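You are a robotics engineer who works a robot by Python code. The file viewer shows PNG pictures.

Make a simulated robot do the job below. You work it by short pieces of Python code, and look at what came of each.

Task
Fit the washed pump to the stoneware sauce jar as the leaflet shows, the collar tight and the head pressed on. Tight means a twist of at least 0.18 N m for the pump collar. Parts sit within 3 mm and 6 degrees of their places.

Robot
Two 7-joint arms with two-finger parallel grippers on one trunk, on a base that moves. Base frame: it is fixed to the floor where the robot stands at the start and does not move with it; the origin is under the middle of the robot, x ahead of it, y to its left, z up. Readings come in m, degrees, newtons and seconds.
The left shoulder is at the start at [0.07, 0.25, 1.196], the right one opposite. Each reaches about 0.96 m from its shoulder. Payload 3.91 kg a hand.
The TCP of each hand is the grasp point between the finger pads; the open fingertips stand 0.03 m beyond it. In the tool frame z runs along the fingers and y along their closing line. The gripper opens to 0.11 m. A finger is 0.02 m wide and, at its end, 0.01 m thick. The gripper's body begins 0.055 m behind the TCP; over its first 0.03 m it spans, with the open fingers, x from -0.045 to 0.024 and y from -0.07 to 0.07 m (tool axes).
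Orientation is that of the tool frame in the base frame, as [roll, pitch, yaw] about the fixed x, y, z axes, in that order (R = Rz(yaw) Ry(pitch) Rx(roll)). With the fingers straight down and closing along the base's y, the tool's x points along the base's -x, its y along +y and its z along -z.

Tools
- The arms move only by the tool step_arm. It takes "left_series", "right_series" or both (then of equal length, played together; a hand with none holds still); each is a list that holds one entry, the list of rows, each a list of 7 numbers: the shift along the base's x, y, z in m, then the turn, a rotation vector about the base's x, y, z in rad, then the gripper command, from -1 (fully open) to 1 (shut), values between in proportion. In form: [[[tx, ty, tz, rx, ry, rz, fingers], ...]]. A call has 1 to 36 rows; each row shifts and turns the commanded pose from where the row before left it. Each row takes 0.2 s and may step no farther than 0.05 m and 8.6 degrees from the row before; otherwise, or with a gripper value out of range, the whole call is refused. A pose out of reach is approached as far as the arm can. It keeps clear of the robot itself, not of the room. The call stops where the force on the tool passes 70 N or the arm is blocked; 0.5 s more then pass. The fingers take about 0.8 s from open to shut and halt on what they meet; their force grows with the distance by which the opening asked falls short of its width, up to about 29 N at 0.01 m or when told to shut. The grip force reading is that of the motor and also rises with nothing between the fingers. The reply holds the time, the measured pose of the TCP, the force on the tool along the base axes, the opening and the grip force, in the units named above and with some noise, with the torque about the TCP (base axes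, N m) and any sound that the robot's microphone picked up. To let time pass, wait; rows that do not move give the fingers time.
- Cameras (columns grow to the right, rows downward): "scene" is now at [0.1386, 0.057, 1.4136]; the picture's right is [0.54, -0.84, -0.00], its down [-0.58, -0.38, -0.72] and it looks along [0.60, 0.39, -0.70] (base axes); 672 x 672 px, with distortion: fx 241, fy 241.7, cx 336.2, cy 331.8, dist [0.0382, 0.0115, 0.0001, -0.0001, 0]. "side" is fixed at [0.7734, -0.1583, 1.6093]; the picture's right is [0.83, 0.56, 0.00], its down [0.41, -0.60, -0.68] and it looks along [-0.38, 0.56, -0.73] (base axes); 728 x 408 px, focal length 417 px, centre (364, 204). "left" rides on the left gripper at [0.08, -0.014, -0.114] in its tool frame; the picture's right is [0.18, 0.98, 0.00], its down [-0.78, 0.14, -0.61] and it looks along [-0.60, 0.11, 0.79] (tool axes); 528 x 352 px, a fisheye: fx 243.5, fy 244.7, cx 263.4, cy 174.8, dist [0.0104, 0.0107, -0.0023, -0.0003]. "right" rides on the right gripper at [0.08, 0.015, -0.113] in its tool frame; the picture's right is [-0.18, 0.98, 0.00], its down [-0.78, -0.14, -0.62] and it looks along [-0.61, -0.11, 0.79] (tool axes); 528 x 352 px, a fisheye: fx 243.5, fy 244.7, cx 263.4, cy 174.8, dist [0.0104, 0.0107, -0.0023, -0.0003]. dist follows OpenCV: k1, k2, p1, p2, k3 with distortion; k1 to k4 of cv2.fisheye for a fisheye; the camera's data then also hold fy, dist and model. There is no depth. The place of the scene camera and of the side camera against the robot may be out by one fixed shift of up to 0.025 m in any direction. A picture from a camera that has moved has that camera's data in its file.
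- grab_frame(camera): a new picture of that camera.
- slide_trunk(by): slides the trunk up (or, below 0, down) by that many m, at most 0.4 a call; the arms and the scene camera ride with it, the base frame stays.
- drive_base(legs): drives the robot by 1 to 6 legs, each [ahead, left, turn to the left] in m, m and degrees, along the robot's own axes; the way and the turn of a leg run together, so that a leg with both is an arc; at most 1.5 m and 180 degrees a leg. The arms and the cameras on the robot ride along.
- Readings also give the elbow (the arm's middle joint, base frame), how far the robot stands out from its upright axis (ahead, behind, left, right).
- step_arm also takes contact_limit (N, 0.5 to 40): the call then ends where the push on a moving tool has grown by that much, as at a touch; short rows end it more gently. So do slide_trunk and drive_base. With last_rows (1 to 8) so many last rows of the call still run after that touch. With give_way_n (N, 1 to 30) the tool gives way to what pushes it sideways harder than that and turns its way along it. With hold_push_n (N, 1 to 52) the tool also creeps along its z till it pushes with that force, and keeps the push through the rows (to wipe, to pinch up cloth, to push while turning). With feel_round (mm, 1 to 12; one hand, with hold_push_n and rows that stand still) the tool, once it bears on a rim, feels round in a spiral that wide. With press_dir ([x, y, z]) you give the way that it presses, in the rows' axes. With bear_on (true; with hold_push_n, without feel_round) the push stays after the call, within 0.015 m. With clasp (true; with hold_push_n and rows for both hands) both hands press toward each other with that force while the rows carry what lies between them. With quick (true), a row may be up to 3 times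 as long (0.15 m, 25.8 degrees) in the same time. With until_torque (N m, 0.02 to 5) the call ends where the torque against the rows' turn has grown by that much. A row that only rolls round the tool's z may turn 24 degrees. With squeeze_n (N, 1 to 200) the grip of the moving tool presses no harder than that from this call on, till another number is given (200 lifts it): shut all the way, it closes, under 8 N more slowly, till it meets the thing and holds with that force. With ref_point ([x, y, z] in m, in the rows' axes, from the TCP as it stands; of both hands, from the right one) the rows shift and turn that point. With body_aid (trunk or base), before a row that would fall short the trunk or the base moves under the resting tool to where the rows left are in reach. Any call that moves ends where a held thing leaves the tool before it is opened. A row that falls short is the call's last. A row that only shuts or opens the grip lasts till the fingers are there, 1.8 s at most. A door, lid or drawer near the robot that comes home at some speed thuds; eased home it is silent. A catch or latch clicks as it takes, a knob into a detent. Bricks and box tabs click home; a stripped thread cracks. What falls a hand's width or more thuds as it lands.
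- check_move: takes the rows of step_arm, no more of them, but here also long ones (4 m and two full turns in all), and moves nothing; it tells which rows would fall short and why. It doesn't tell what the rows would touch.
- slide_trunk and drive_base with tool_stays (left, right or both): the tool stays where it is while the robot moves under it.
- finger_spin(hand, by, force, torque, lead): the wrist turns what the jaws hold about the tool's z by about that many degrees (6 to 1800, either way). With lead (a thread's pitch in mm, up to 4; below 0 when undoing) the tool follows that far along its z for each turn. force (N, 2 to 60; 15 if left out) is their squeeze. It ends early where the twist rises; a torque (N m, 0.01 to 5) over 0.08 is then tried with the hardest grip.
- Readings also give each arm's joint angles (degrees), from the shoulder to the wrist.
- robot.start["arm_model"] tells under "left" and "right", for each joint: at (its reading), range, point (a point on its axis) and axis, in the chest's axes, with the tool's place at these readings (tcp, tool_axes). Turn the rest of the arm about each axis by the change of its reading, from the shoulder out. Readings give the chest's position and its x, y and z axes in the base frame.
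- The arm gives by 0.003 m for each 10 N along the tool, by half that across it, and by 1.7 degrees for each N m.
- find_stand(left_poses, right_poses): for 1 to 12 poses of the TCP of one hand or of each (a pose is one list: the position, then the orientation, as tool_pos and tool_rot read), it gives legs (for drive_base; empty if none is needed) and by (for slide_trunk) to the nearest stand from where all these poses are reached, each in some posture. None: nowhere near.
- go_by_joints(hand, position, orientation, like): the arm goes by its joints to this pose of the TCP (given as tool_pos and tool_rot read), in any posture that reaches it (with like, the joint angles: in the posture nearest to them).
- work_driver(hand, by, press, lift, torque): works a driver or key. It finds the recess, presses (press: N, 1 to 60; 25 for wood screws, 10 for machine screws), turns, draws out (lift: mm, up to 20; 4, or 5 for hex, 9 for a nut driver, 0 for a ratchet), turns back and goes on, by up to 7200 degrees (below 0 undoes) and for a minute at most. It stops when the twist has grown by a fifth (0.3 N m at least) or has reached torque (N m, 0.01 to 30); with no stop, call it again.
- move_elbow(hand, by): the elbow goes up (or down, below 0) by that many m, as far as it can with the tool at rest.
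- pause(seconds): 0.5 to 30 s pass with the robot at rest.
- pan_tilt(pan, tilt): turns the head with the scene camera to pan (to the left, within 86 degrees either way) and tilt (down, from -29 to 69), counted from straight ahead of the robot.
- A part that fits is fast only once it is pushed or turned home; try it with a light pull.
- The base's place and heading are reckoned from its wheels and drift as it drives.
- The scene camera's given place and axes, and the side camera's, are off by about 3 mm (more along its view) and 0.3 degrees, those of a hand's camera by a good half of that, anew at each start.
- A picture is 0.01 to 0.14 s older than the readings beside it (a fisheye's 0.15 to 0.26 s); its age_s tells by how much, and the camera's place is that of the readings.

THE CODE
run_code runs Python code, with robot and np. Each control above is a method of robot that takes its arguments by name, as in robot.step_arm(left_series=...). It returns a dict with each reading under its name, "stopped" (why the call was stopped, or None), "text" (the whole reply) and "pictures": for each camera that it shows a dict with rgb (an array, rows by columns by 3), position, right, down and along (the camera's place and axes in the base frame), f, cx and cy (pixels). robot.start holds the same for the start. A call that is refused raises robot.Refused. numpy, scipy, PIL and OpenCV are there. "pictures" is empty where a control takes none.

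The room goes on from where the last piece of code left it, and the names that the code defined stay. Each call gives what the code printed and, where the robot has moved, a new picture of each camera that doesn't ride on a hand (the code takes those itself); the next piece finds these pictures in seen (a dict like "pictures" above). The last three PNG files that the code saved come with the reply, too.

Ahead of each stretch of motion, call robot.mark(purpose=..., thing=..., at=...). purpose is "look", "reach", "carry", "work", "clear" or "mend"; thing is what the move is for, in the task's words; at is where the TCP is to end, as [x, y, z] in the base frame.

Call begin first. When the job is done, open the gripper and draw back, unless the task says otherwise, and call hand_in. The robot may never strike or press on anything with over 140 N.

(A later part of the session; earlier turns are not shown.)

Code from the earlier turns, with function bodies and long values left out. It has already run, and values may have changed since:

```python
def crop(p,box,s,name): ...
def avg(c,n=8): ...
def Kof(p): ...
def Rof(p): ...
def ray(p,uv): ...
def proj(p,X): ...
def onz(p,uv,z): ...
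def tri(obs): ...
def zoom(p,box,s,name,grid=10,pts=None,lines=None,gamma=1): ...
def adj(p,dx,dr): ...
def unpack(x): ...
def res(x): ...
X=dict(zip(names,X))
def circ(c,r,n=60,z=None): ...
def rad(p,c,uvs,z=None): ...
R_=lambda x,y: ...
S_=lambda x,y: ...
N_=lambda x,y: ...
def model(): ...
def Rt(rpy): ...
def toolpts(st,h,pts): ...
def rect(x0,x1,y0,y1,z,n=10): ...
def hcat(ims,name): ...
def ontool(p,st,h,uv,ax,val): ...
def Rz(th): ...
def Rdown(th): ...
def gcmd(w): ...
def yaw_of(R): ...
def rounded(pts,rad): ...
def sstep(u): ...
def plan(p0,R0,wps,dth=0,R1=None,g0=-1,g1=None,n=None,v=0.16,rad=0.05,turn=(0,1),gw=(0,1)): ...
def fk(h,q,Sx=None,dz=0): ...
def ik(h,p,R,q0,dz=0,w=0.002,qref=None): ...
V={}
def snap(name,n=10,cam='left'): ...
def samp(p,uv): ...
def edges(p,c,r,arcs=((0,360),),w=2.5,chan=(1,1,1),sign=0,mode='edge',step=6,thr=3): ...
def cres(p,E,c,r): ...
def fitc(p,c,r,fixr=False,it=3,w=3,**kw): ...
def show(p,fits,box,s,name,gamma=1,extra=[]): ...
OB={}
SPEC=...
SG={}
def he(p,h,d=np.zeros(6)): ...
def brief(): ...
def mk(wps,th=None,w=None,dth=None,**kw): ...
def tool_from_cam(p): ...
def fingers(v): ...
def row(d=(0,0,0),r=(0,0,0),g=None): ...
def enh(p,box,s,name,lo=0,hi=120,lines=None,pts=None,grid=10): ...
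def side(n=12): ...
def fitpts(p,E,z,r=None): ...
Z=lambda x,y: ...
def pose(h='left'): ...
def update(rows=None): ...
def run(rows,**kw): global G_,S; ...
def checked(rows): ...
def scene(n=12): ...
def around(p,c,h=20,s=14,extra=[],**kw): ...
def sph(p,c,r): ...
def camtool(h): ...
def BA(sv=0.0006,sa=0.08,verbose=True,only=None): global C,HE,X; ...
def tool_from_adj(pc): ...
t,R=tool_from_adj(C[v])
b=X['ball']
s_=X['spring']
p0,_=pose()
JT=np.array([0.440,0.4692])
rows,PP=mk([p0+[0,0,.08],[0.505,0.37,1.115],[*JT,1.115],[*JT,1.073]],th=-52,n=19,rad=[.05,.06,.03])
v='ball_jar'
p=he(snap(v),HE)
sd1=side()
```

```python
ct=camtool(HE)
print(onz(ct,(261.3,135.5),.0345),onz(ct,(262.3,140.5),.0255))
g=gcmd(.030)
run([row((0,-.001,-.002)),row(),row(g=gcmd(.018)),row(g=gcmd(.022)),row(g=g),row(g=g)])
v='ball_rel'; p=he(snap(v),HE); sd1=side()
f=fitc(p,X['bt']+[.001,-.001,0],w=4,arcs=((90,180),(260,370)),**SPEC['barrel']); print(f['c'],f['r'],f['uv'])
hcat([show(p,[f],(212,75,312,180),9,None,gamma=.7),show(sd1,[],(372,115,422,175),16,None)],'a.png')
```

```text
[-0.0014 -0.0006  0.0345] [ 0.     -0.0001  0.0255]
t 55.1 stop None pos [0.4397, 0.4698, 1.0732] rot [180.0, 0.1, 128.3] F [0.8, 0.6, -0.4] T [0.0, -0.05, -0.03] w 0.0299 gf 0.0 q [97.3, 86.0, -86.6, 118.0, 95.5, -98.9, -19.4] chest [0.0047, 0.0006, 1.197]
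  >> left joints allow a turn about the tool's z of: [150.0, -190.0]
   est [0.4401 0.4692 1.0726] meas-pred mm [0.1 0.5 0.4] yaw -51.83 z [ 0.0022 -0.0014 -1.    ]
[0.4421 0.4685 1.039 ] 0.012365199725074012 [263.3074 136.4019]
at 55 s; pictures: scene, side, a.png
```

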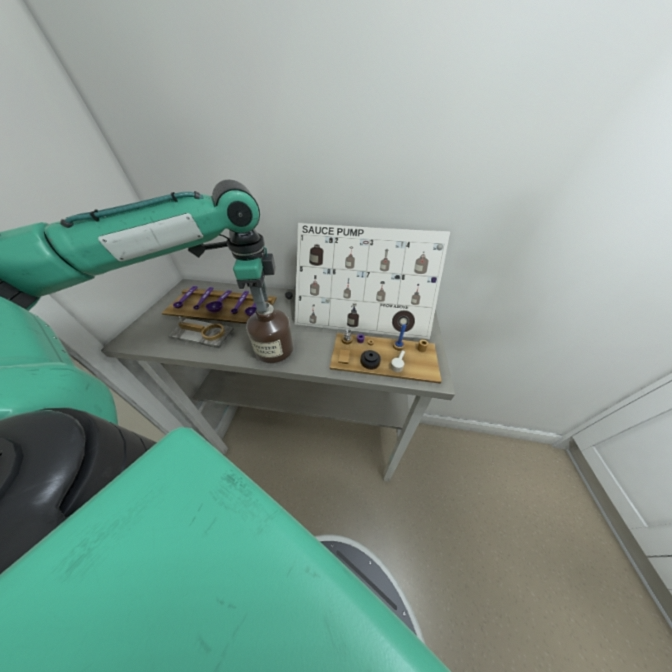

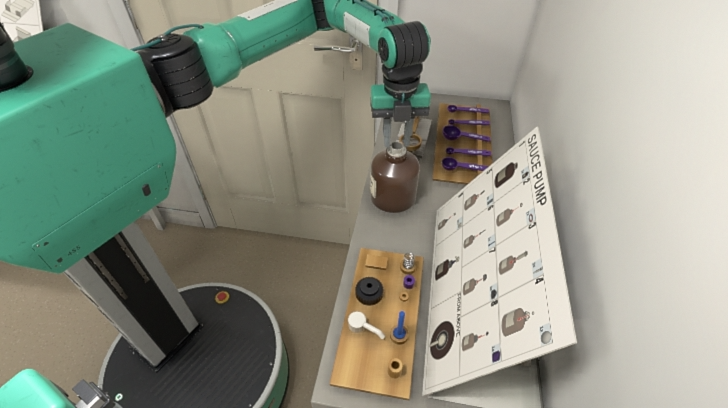

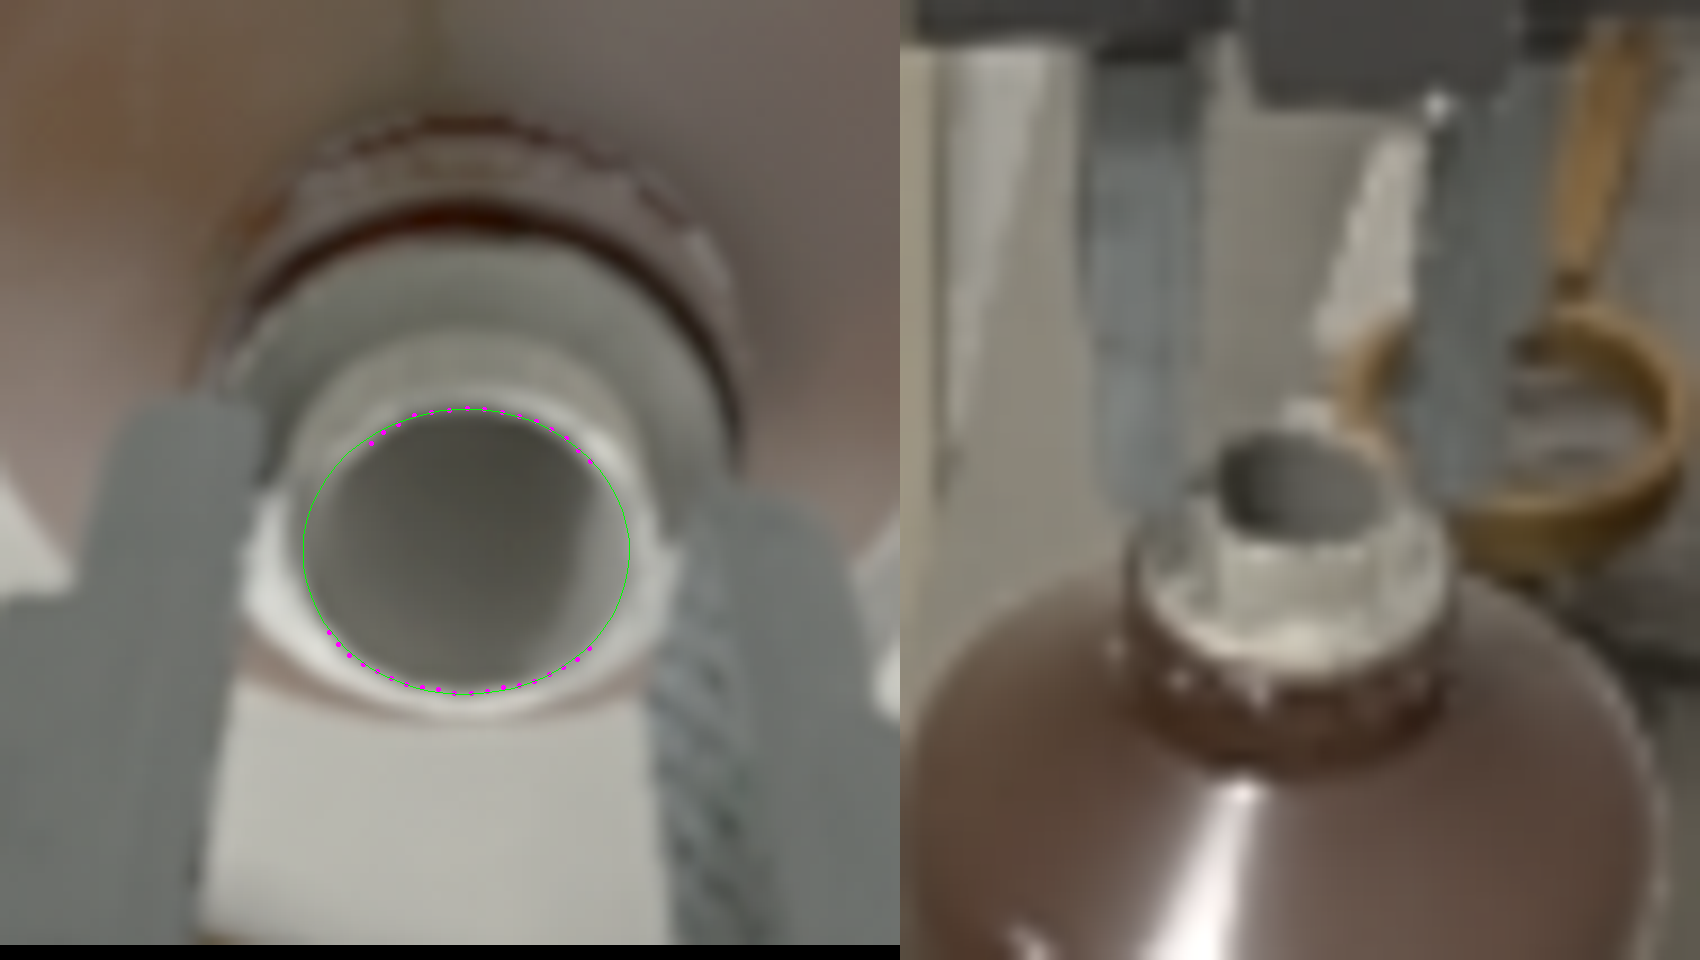

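```python
OB[('ball_rel','bt')]=f['uv']
q=he(V['barrel_rel'],HE); f2=fitc(q,X['bt'],w=4,arcs=((130,220),(290,400)),**SPEC['barrel']); print(f2['c'],f2['r'],f2['rms']); OB[('barrel_rel','bt')]=f2['uv']
OB[('side0','bt')]=np.array([372+(1302-900)/16-.5,115+486/16-.5]); SG[('side0','bt')]=.3
OB[('ball_jar','bt')]=np.array([261.3,135.5]); SG[('ball_jar','bt')]=.5
OB[('ball_jar','FL')]=np.array([476/2.5-.5,416/2.5-.5]); SG[('ball_jar','FL')]=.8
OB[('ball_jar','lfBL')]=np.array([809/2.5-.5,318/2.5-.5]); SG[('ball_jar','lfBL')]=1
BA(sv=0.0007,only=['ball_rel','ball_jar','barrel_rel','bt','purple','spring','piston','collar','head','jar','gask'])
p0,_=pose(); b=X['spring']; tg=np.array([b[0],b[1],0.9505])
rows,PP=mk([p0+[0,0,.03],[0.50,0.395,1.10],[tg[0]-.002,tg[1],1.02],tg],th=-52,w=0.035,n=16,rad=[.02,.06,.04],gw=(.45,.55)); checked(rows)
robot.mark(purpose='reach',thing='pump spring',at=[float(a) for a in tg])
run(rows)
v='spring_lo'; p=he(snap(v),HE)
show(p,[],(200,70,340,190),9,'a.png',extra=fingers(v)+[circ(b,.010),circ(b,.016,z=.9)])
```

```text
[0.4417 0.4684 1.039 ] 0.01254733364424791 0.34455085134446073
cost 28.6 HE mm [-0.0195  0.547   2.0519] deg [-0.203   0.048   0.2035] sd [0.3329 0.8628 0.94  ] [0.1041 0.0845 0.0861]
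   ball_jar [ 0.12  0.41 -0.1 ] [ 0.02  0.01 -0.01] {'bt': [0.2, 0.0], 'FL': [-0.4, -0.6], 'lfBL': [-0.3, 0.1]}
   ball_rel [-0.19 -0.19 -0.01] [-0.01  0.01 -0.  ] {'bt': [-0.0, -0.0]}
   barrel_rel [0.22 0.11 0.13] [ 0.   -0.01  0.  ] {'bt': [0.0, 0.0]}
bt [0.4415 0.4685 1.0404] [0.8 0.6 1.4]
collar [0.5435 0.2116 0.919 ] [0.6 0.5 1.2]
gask [0.4413 0.4684 1.0254] [1.1 0.6 1. ]
head [0.5623 0.1431 0.913 ] [0.7 0.5 1.3]
jar [0.4413 0.4692 1.0236] [0.8 0.6 1.4]
piston [0.6377 0.1686 0.9728] [0.9 0.7 1.9]
purple [0.5974 0.2713 0.9089] [0.6 0.5 1.2]
spring [0.576  0.3048 0.9312] [0.7 0.6 1.4]
t 58.9 stop None pos [0.5776, 0.304, 0.9481] rot [-179.8, -0.3, 128.0] F [0.3, 0.1, -0.1] T [0.01, 0.0, -0.01] w 0.036 gf 0.1 q [88.8, 54.9, -96.3, 103.4, 87.8, -83.2, -3.4] chest [0.0047, 0.0001, 1.1926]
  >> left joints allow a turn about the tool's z of: [160.0, -170.0]
   est [0.5772 0.3039 0.9479] meas-pred mm [ 1.6 -1.2 -2.6] yaw -52.0 z [-0.0031  0.0004 -1.    ]
at 59 s; pictures: scene, side, a.png
```

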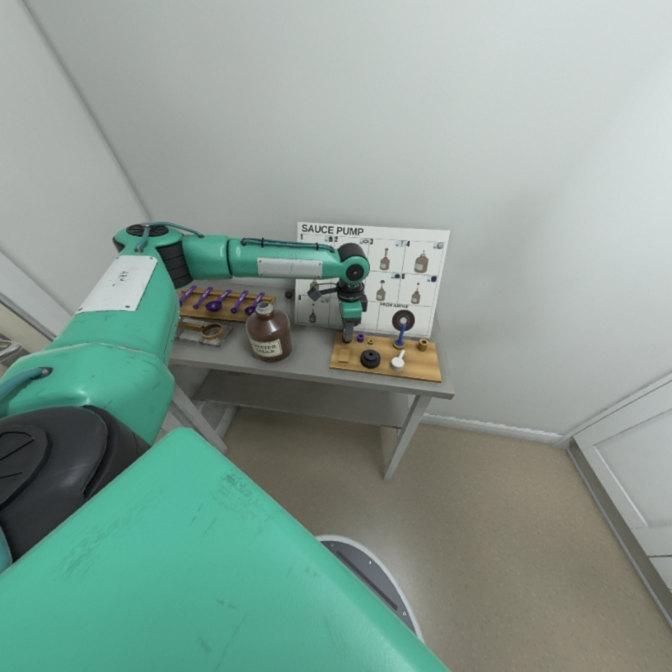

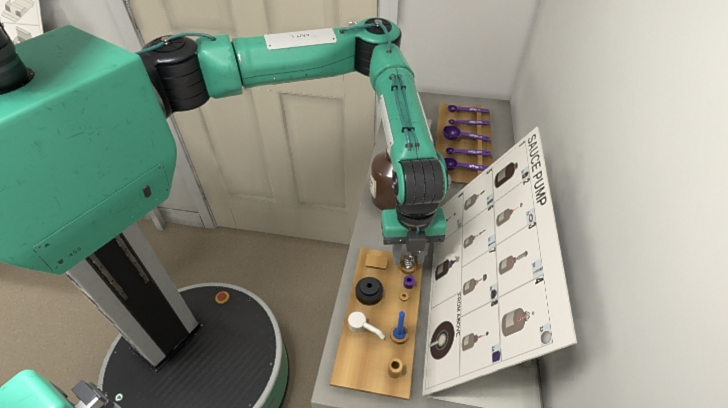

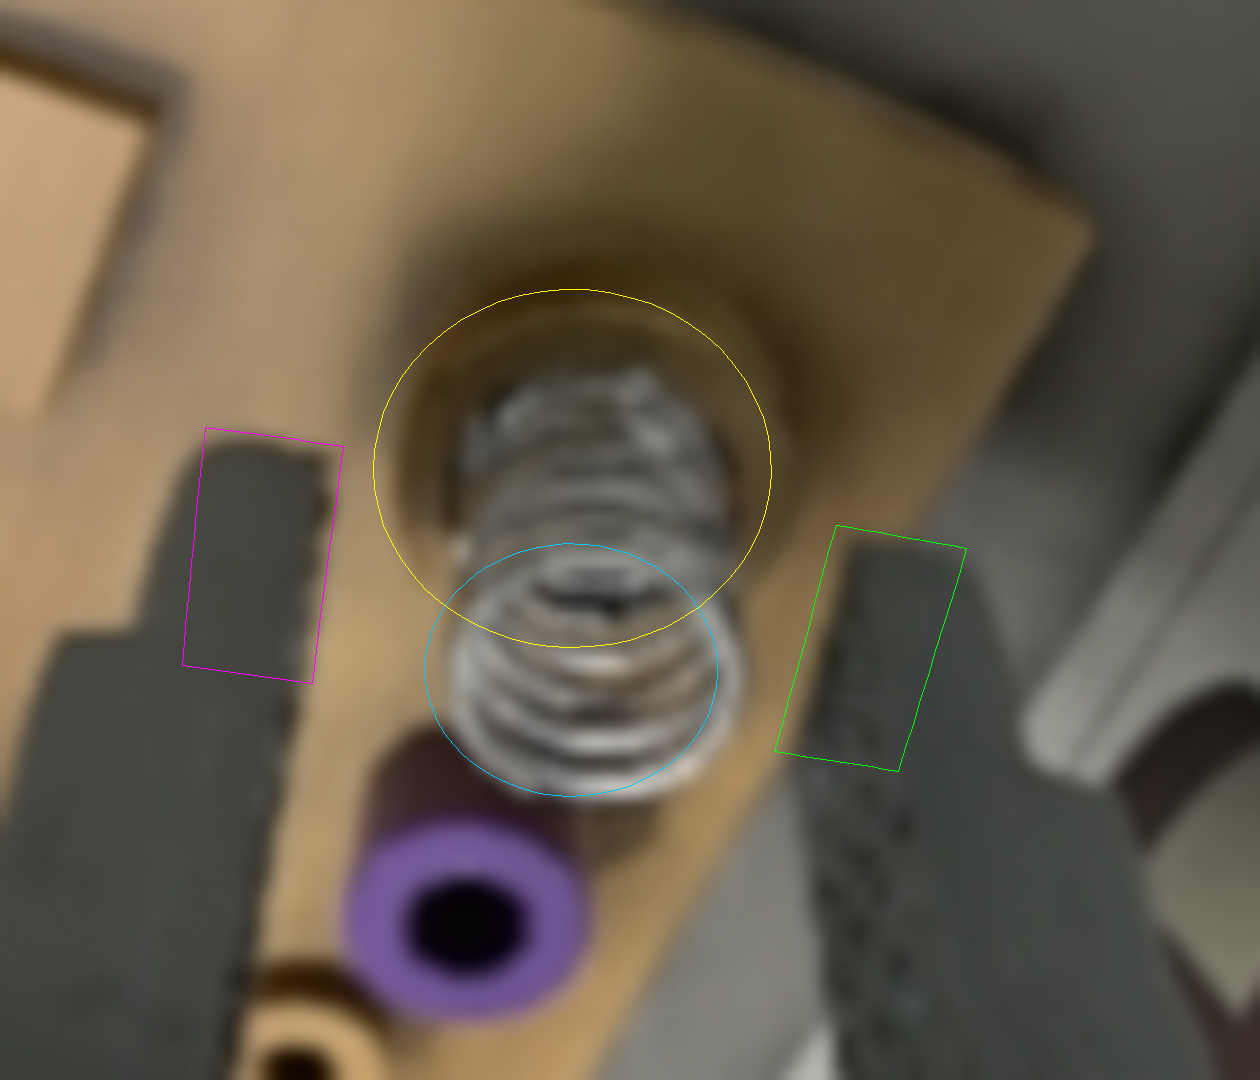

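```python
f=fitc(p,X['purple']+[.0015,0,0],w=4,**SPEC['purple']); OB[(v,'purple')]=f['uv']; print(f['c'],f['r'])
f=fitc(p,X['collar']+[.0015,0,0],w=4,**SPEC['collar']); print(f['c'],f['r'],f['rms'],f['uv'])
OB[(v,'spring')]=np.array([265.8,144.7]); SG[(v,'spring')]=.6
OB[(v,'BL')]=np.array([200+1102/9-.5,70+228/9-.5]); SG[(v,'BL')]=.7
BA(sv=0.0008,only=[v,'spring','bt'])
t,R=tool_from_adj(C[v]); d=onz(C[v],(265.8,144.7),X['spring'][2])-t; print(t,d*1e3)
assert np.abs(d[:2]).max()<.004
run([row((d[0]/2,d[1]/2,0),g=gcmd(.032)),row((d[0]/2,d[1]/2,0),g=gcmd(.028)),row(g=1)],squeeze_n=7.5)
v='spring_held'; p=he(snap(v),HE)
show(p,[],(200,70,340,190),9,'a.png')
```

```text
[0.5986 0.272  0.9089] 0.005261768665878984
[0.5446 0.2126 0.919 ] 0.005053969587375855 0.08919340443379527 [151.5184 179.8429]
cost 29.2 HE mm [-0.0425  0.6351  2.2115] deg [-0.2019  0.0501  0.2049] sd [0.3394 0.8792 0.949 ] [0.1067 0.0872 0.088 ]
   spring_lo [-0.86 -0.7  -0.33] [-0.02  0.03 -0.01] {'purple': [0.0, -0.0], 'spring': [-0.2, 0.0], 'BL': [-0.6, -0.2]}
bt [0.4417 0.4685 1.0404] [0.8 0.7 1.4]
spring [0.5763 0.305  0.9308] [0.7 0.6 1.3]
[0.5766 0.3025 0.9473] [ -0.1544   2.5959 -16.4835]
t 60.5 stop None pos [0.5767, 0.3061, 0.9484] rot [-179.8, -0.3, 128.0] F [0.6, 0.3, 0.0] T [0.0, 0.01, -0.01] w 0.02 gf 6.2 q [88.7, 55.3, -96.2, 103.4, 87.7, -83.3, -3.7] chest [0.0046, 0.0001, 1.1926]
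  >> left joints allow a turn about the tool's z of: [160.0, -170.0]
   est [0.5765 0.3063 0.9481] meas-pred mm [-1.2 -0.5  0.6] yaw -52.0 z [-0.0054  0.0007 -1.    ]
at 61 s; pictures: scene, side, a.png
```

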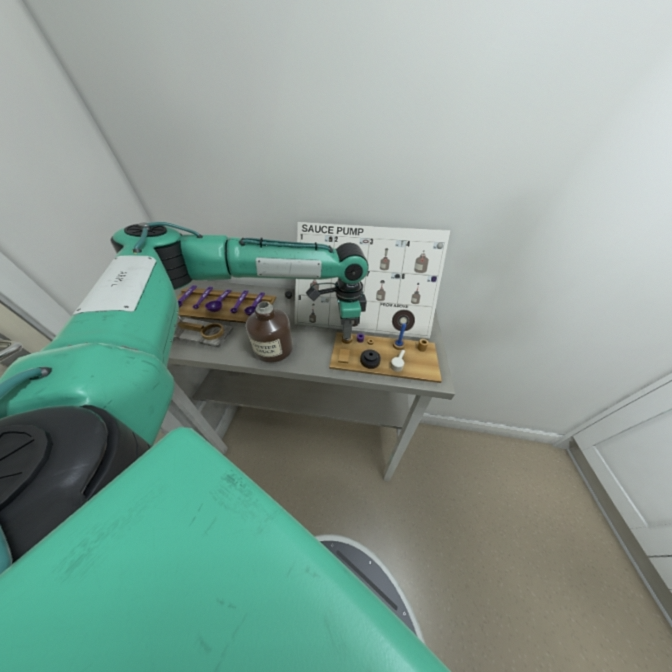

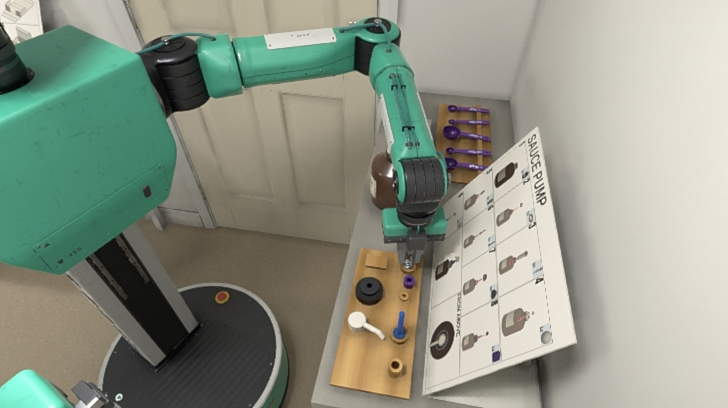

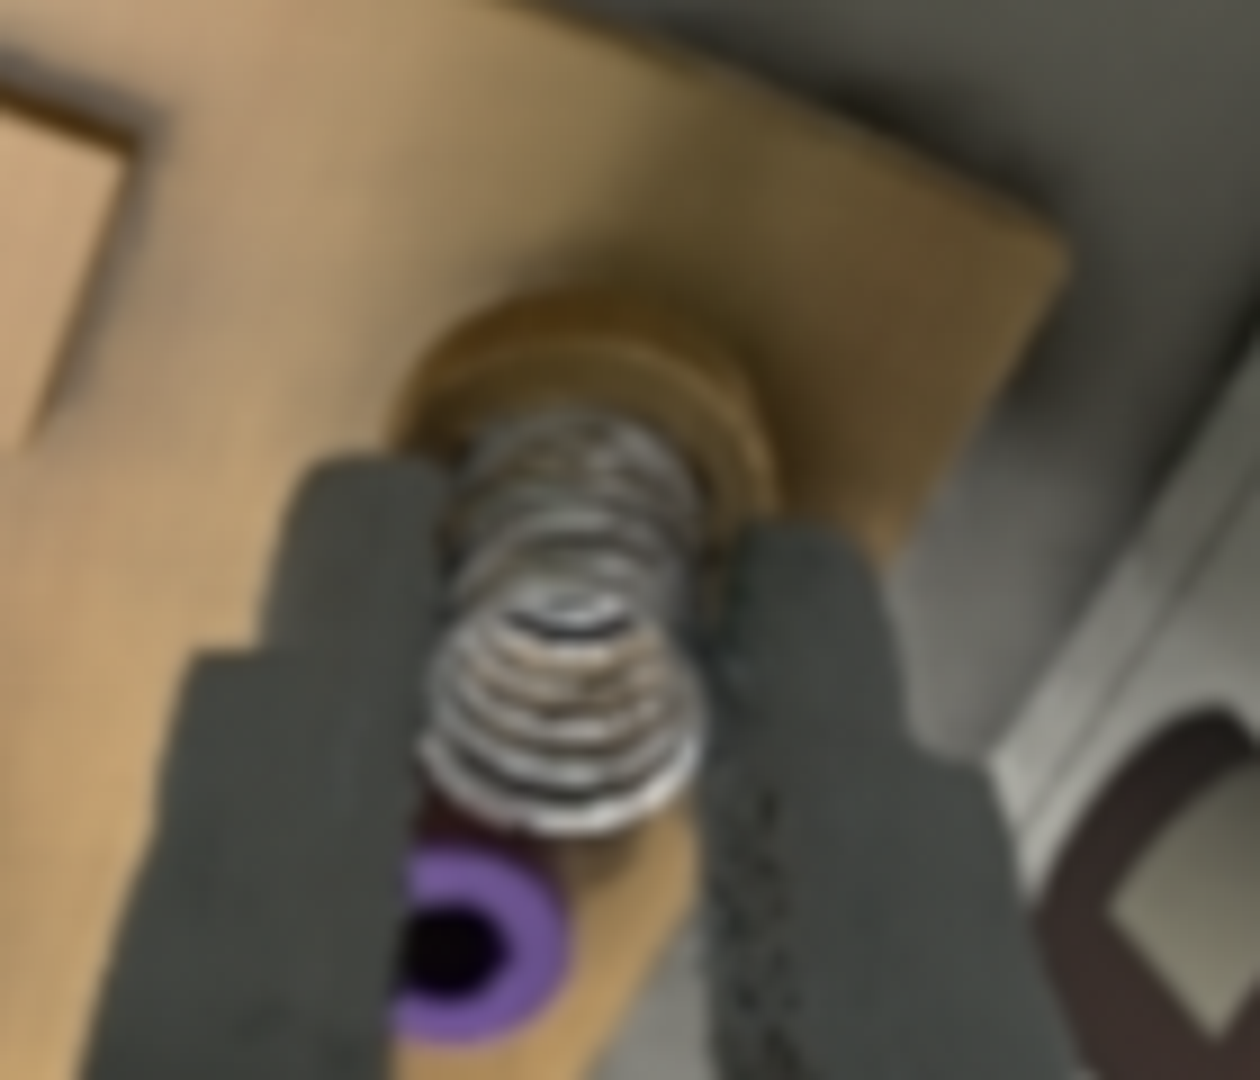

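```python
p0,_=pose(); JT=np.array([0.4412,0.469])
rows,PP=mk([p0+[0,0,.10],[0.50,0.395,1.14],[*JT,1.14],[*JT,1.105]],th=-52,n=18,rad=[.06,.05,.025]); checked(rows)
robot.mark(purpose='carry',thing='pump spring into the barrel',at=[*map(float,JT),1.073])
run(rows)
v='spring_jar'; p=he(snap(v),HE); sd1=side(); t,R=tool_from_adj(p); sc=scene()
M_=[circ(X['bt'],.0123),circ(t-[0,0,.059],.010),circ(X['bt'],.0205,z=1.0305)]
hcat([show(p,[],(222,70,302,175),9,None,extra=M_,gamma=.8),show(sd1,[],(377,115,417,175),16,None),show(sc,[],(247,282,282,327),20,None)],'a.png')
```

```text
t 64.4 stop None pos [0.4422, 0.4702, 1.1061] rot [179.8, 0.0, 127.9] F [0.6, -0.8, -0.3] T [-0.05, 0.02, 0.01] w 0.0198 gf 6.4 q [98.9, 84.9, -83.8, 116.7, 97.3, -102.9, -19.4] chest [0.0032, 0.0014, 1.2008]
  >> left joints allow a turn about the tool's z of: [150.0, -190.0]
   est [0.4422 0.4693 1.1054] meas-pred mm [1.3 0.5 0.5] yaw -52.04 z [ 0.0013  0.0009 -1.    ]
at 64 s; pictures: scene, side
```

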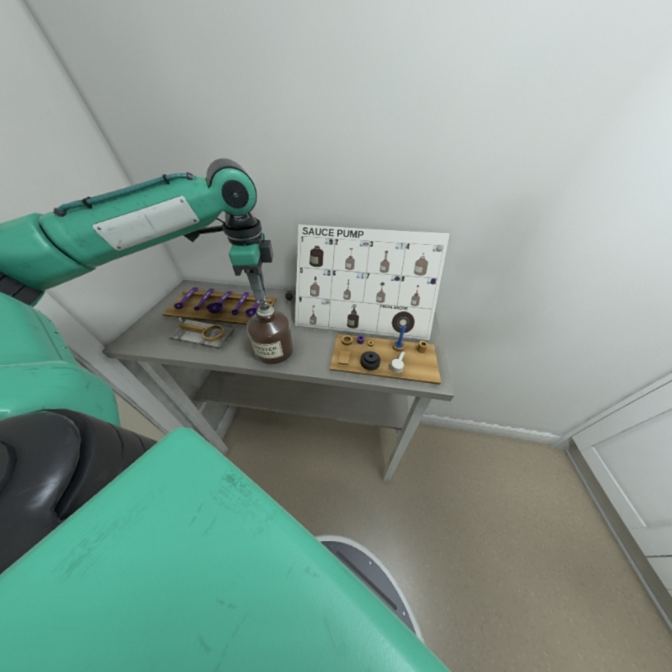

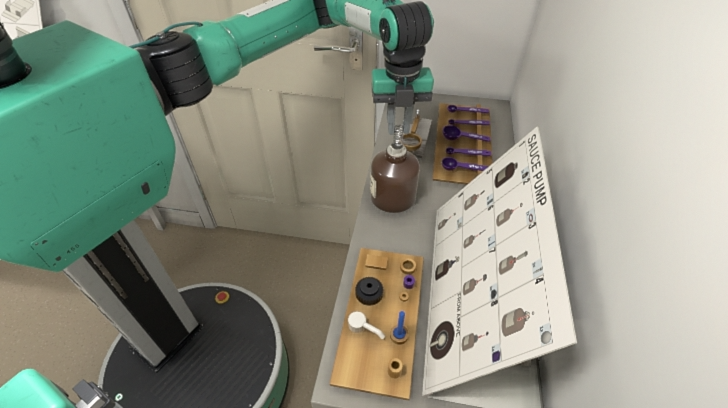

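View /workdir/runs/start0/a.png

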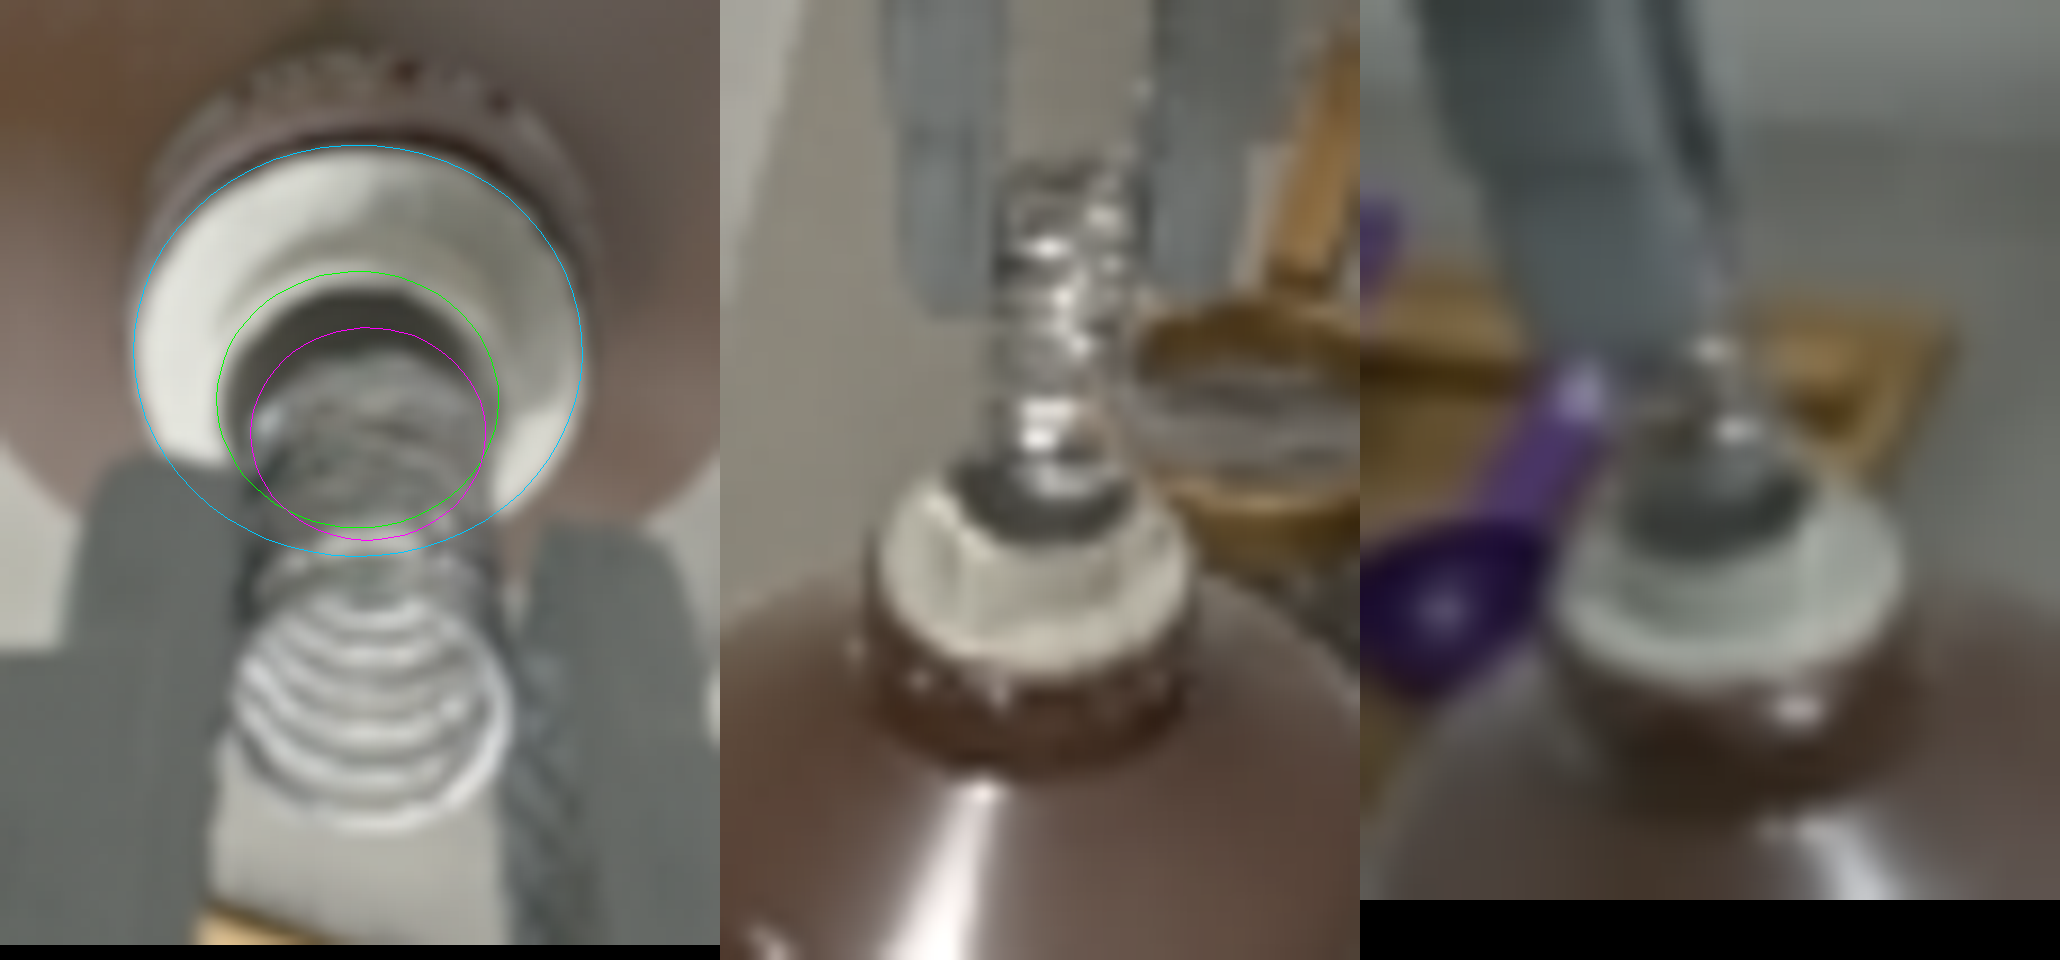

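```python
rows=[row((-.0015,.0001,-.002)),row((0,0,-.003)),row((0,0,-.004))]+[row((0,0,-.005)) for _ in range(4)]+[row((0,0,-.003))]
run(rows,contact_limit=3)
v='spring_in'; p=he(snap(v),HE); sd1=side()
hcat([show(p,[],(222,70,302,175),9,None,gamma=.8),show(sd1,[],(377,115,417,175),16,None)],'a.png')
```

```text
t 66.4 stop None pos [0.4382, 0.4695, 1.0741] rot [179.8, 0.1, 127.9] F [-0.8, 0.3, -0.4] T [-0.02, 0.0, 0.01] w 0.0198 gf 6.1 q [95.6, 86.2, -85.4, 118.3, 94.9, -98.6, -19.6] chest [0.0031, 0.0014, 1.2008]
  >> left joints allow a turn about the tool's z of: [150.0, -190.0]
   est [0.4397 0.4693 1.0733] meas-pred mm [-2.  -0.2 -0.2] yaw -52.08 z [ 0.0025  0.001  -1.    ]
at 66 s; pictures: scene, side, a.png
```

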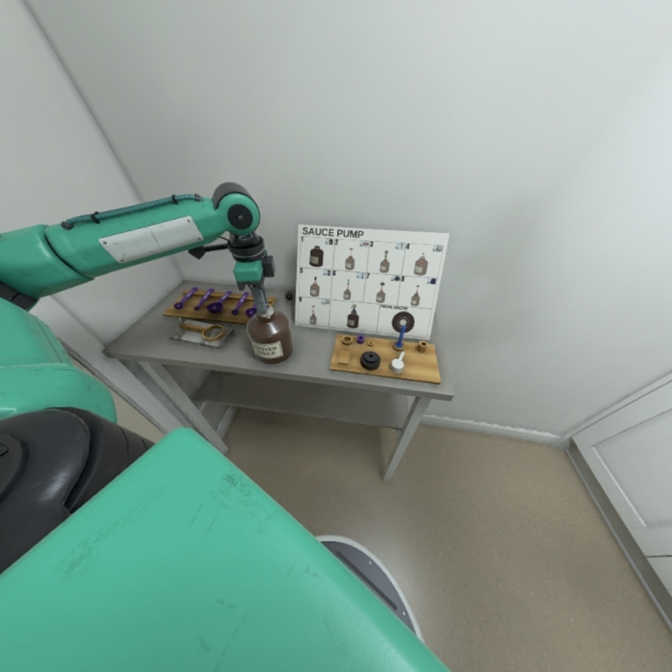

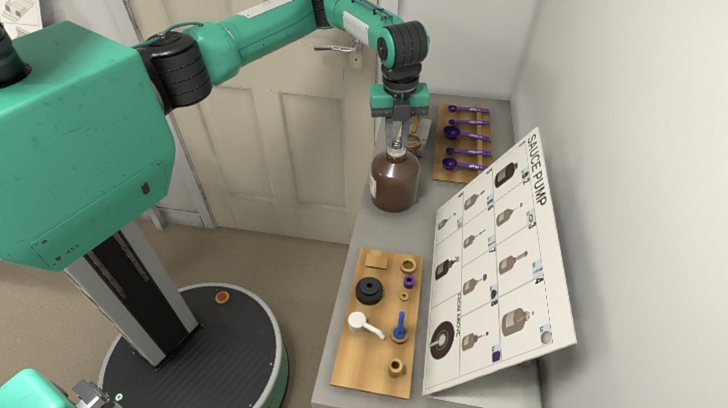

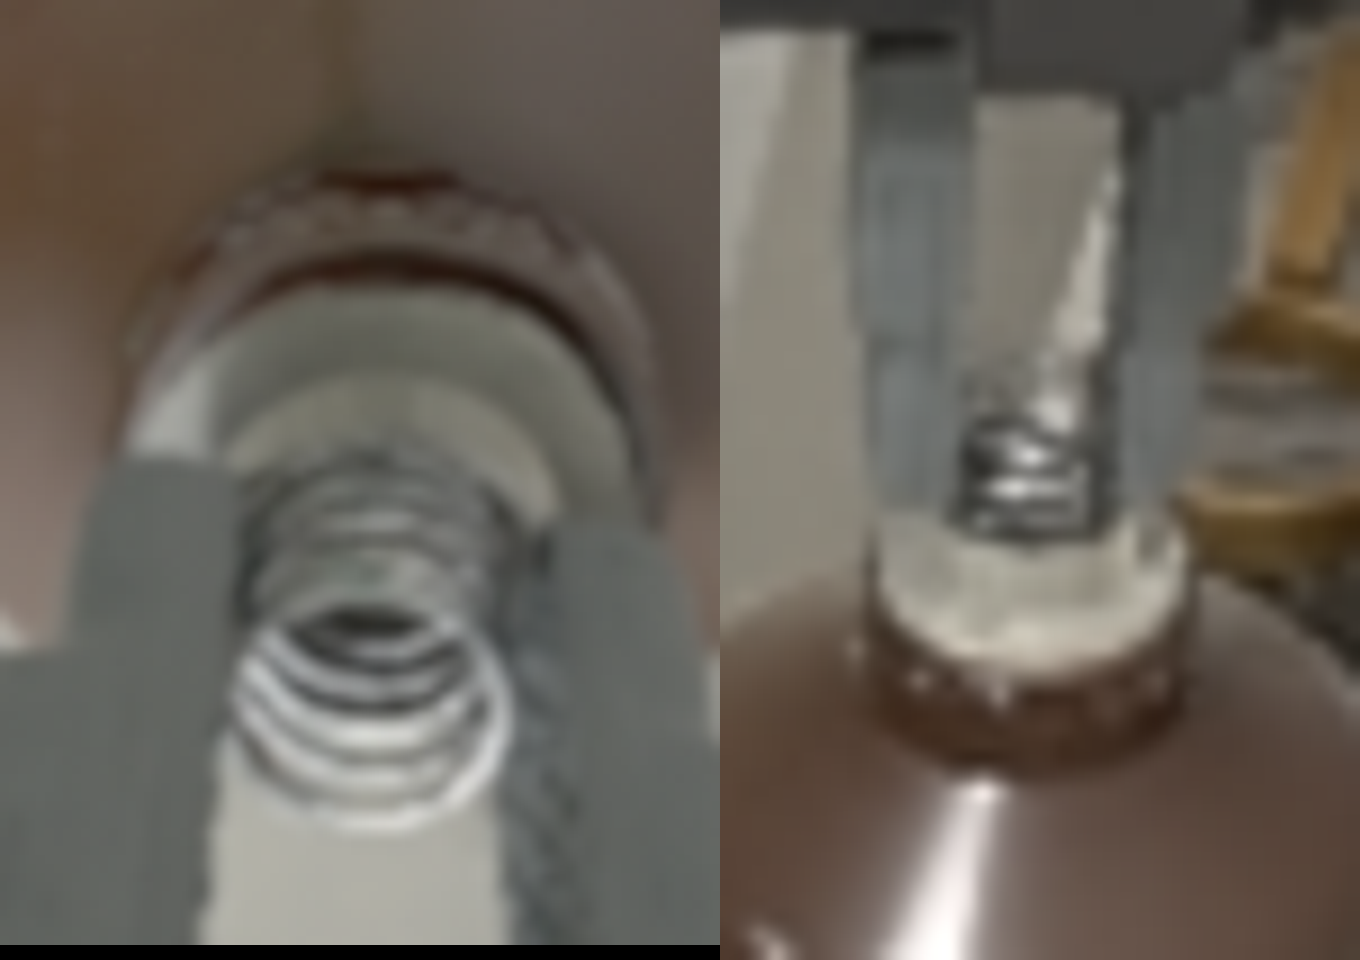

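```python
g=gcmd(.028)
robot.mark(purpose='clear',thing='pump spring',at=[0.440,0.469,1.10])
run([row(g=gcmd(.024)),row(g=g),row(g=g)])
v='spring_rel'; p=he(snap(v),HE); sd1=side()
f=fitc(p,X['bt'],w=4,arcs=((90,180),(260,370)),**SPEC['barrel']); print(f['c'],f['r'],f['uv']); OB[(v,'bt')]=f['uv']
hcat([show(p,[f],(222,70,302,175),9,None,gamma=.7),show(sd1,[],(377,115,417,175),16,None)],'a.png')
b=X['piston']
hcat([around(C[v],b-[0,0,.045],42,7,[circ(b,.005),circ(b,.0115,z=.899),circ(b,.016,z=.8893),circ(b,.016,z=.9)]) for v in ['ring_lo','ring_hi','barrel_lo']],'b.png')
```

```text
t 67.2 stop None pos [0.4386, 0.47, 1.074] rot [179.9, 0.1, 127.9] F [0.4, 0.1, 0.4] T [0.0, -0.01, 0.02] w 0.0279 gf 0.0 q [95.6, 86.2, -85.4, 118.2, 95.0, -98.6, -19.7] chest [0.0031, 0.0014, 1.2008]
  >> left joints allow a turn about the tool's z of: [150.0, -190.0]
   est [0.4395 0.4696 1.0736] meas-pred mm [-0.6  0.7  0.8] yaw -52.09 z [ 0.0021  0.0005 -1.    ]
[0.4417 0.4686 1.0404] 0.012331263549585665 [263.2416 136.9699]
at 67 s; pictures: scene, side, a.png, b.png
```

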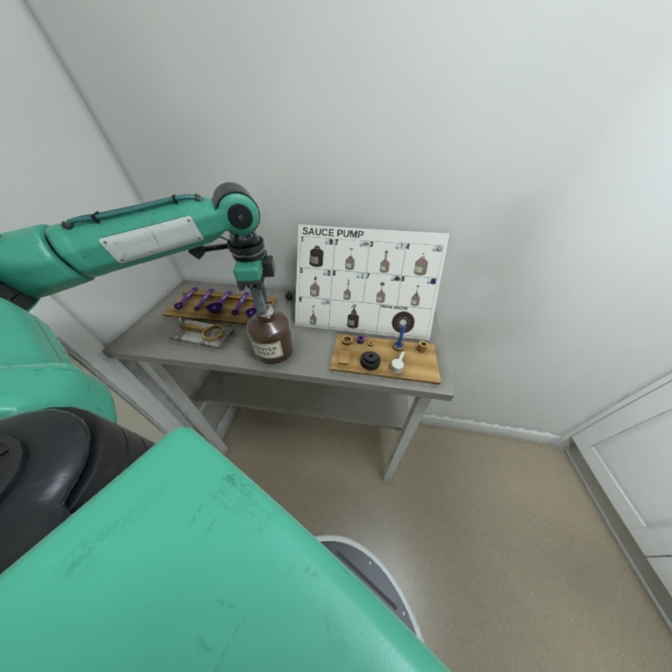

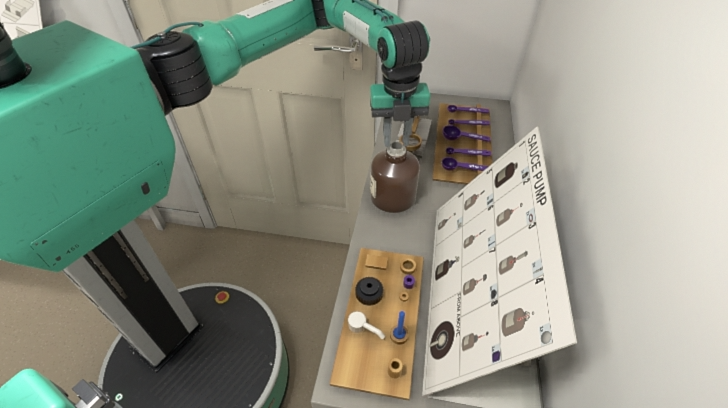

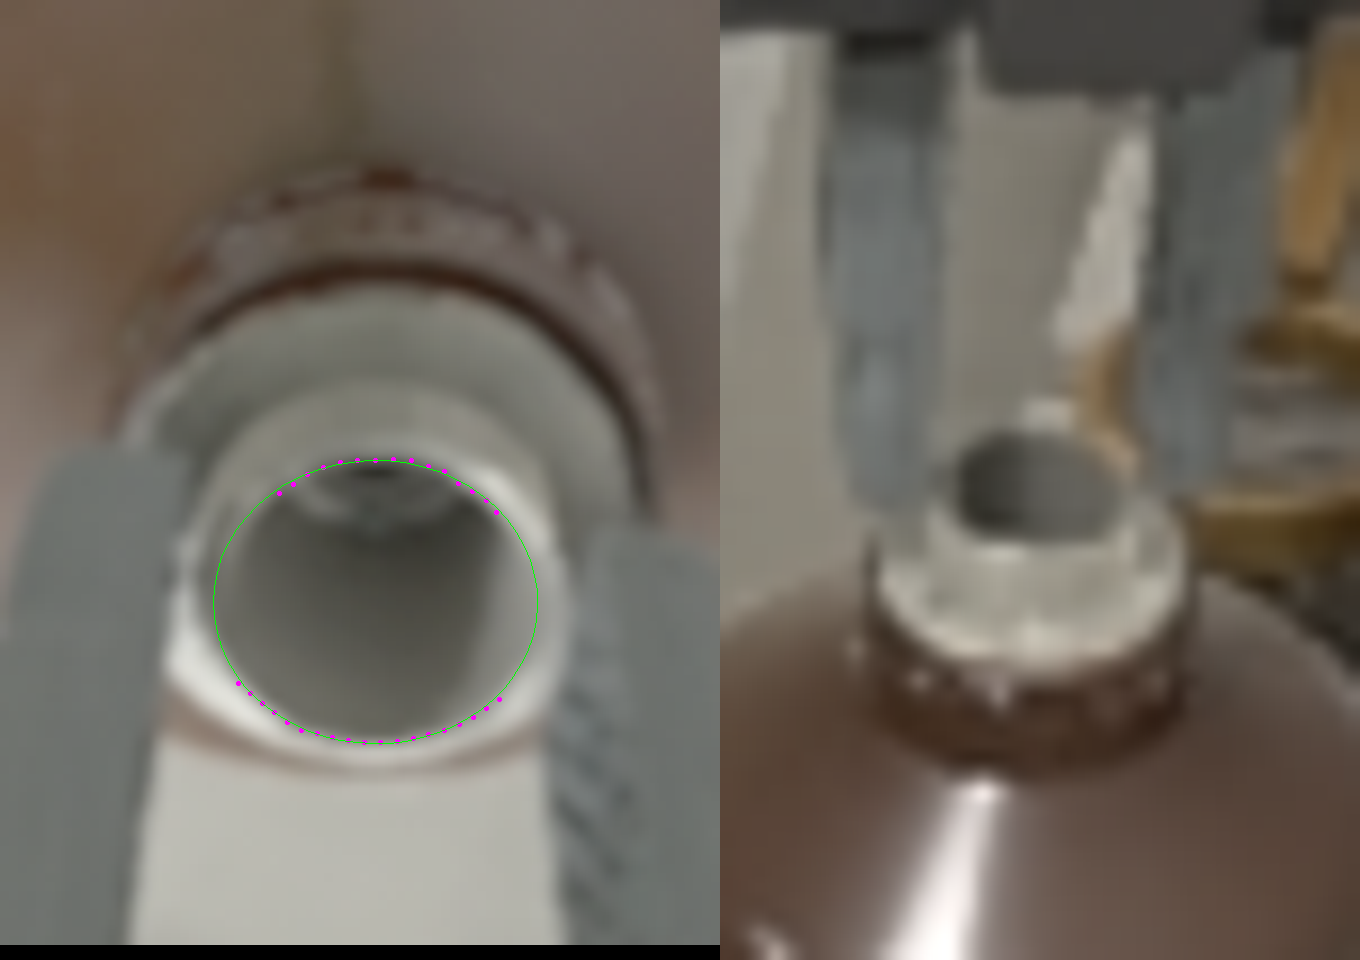

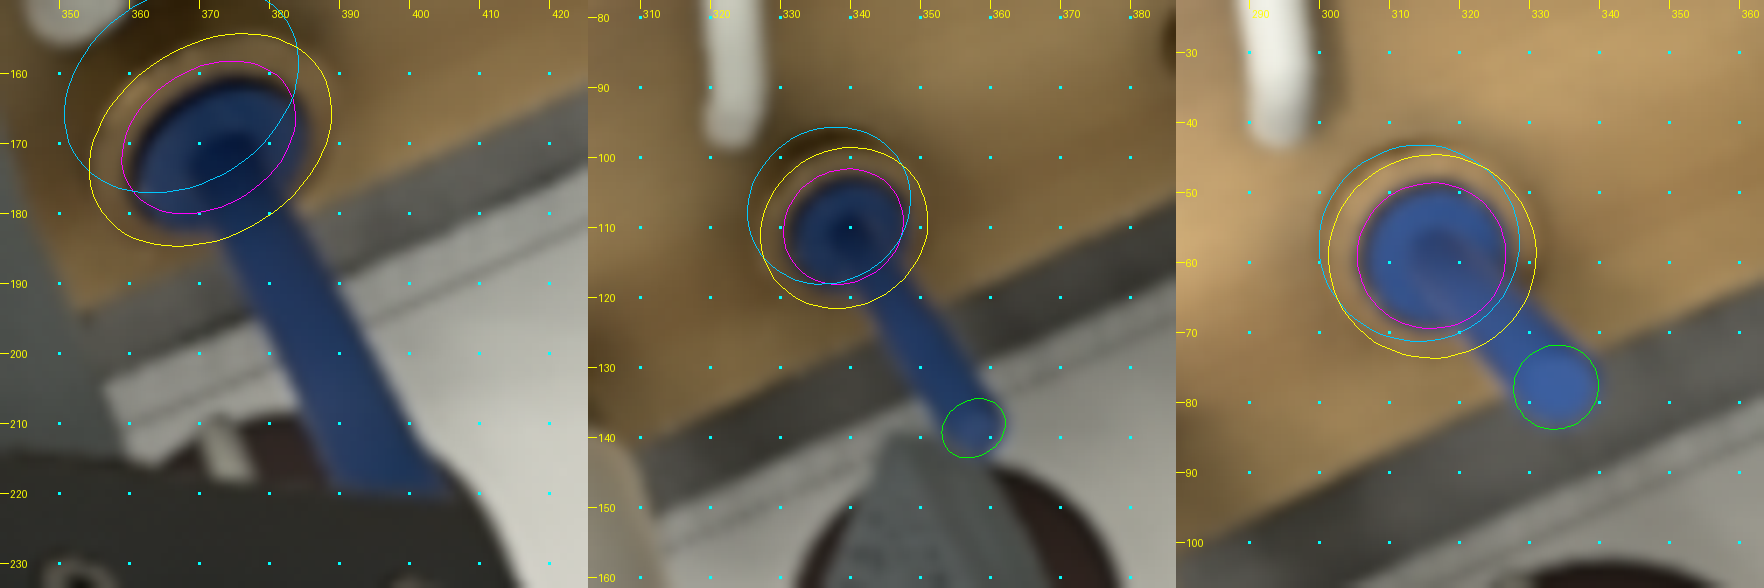

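```python
for z in (0.995,1.0,1.005): print(z,np.linalg.norm(onz(p,(222+378/9-.5,70+533/9-.5),z)[:2]-f['c'][:2]))
p0,_=pose(); b=X['piston']; tg=np.array([b[0],b[1]+.0005,0.981])
rows,PP=mk([p0+[0,0,.03],[0.51,0.365,1.10],[tg[0],tg[1],1.06],tg],th=-52,w=0.028,n=18,rad=[.02,.06,.04]); checked(rows)
robot.mark(purpose='reach',thing='pump piston',at=[float(a) for a in tg])
run(rows)
v='piston_lo'; p=he(snap(v),HE)
show(p,[],(200,60,340,190),9,'a.png',extra=fingers(v)+[circ(b,.0047),circ(b,.0113,z=.903)])
crop(p,(0,0,528,352),2.5,'b.png')
```

```text
0.995 0.017223162388457426
1.0 0.014628469871154489
1.005 0.012033895957955587
t 72.0 stop None pos [0.6364, 0.1704, 0.9832] rot [179.9, 0.0, 127.9] F [-0.1, -0.7, -1.0] T [-0.01, 0.01, 0.02] w 0.0279 gf 0.0 q [88.6, 35.4, -91.3, 91.4, 88.5, -87.7, 3.9] chest [0.0038, -0.0011, 1.1986]
  >> left joints allow a turn about the tool's z of: [170.0, -170.0]
   est [0.637  0.1703 0.9824] meas-pred mm [-1.4  1.7  1.8] yaw -52.02 z [ 0.0007  0.0005 -1.    ]
at 72 s; pictures: scene, side, a.png, b.png
```

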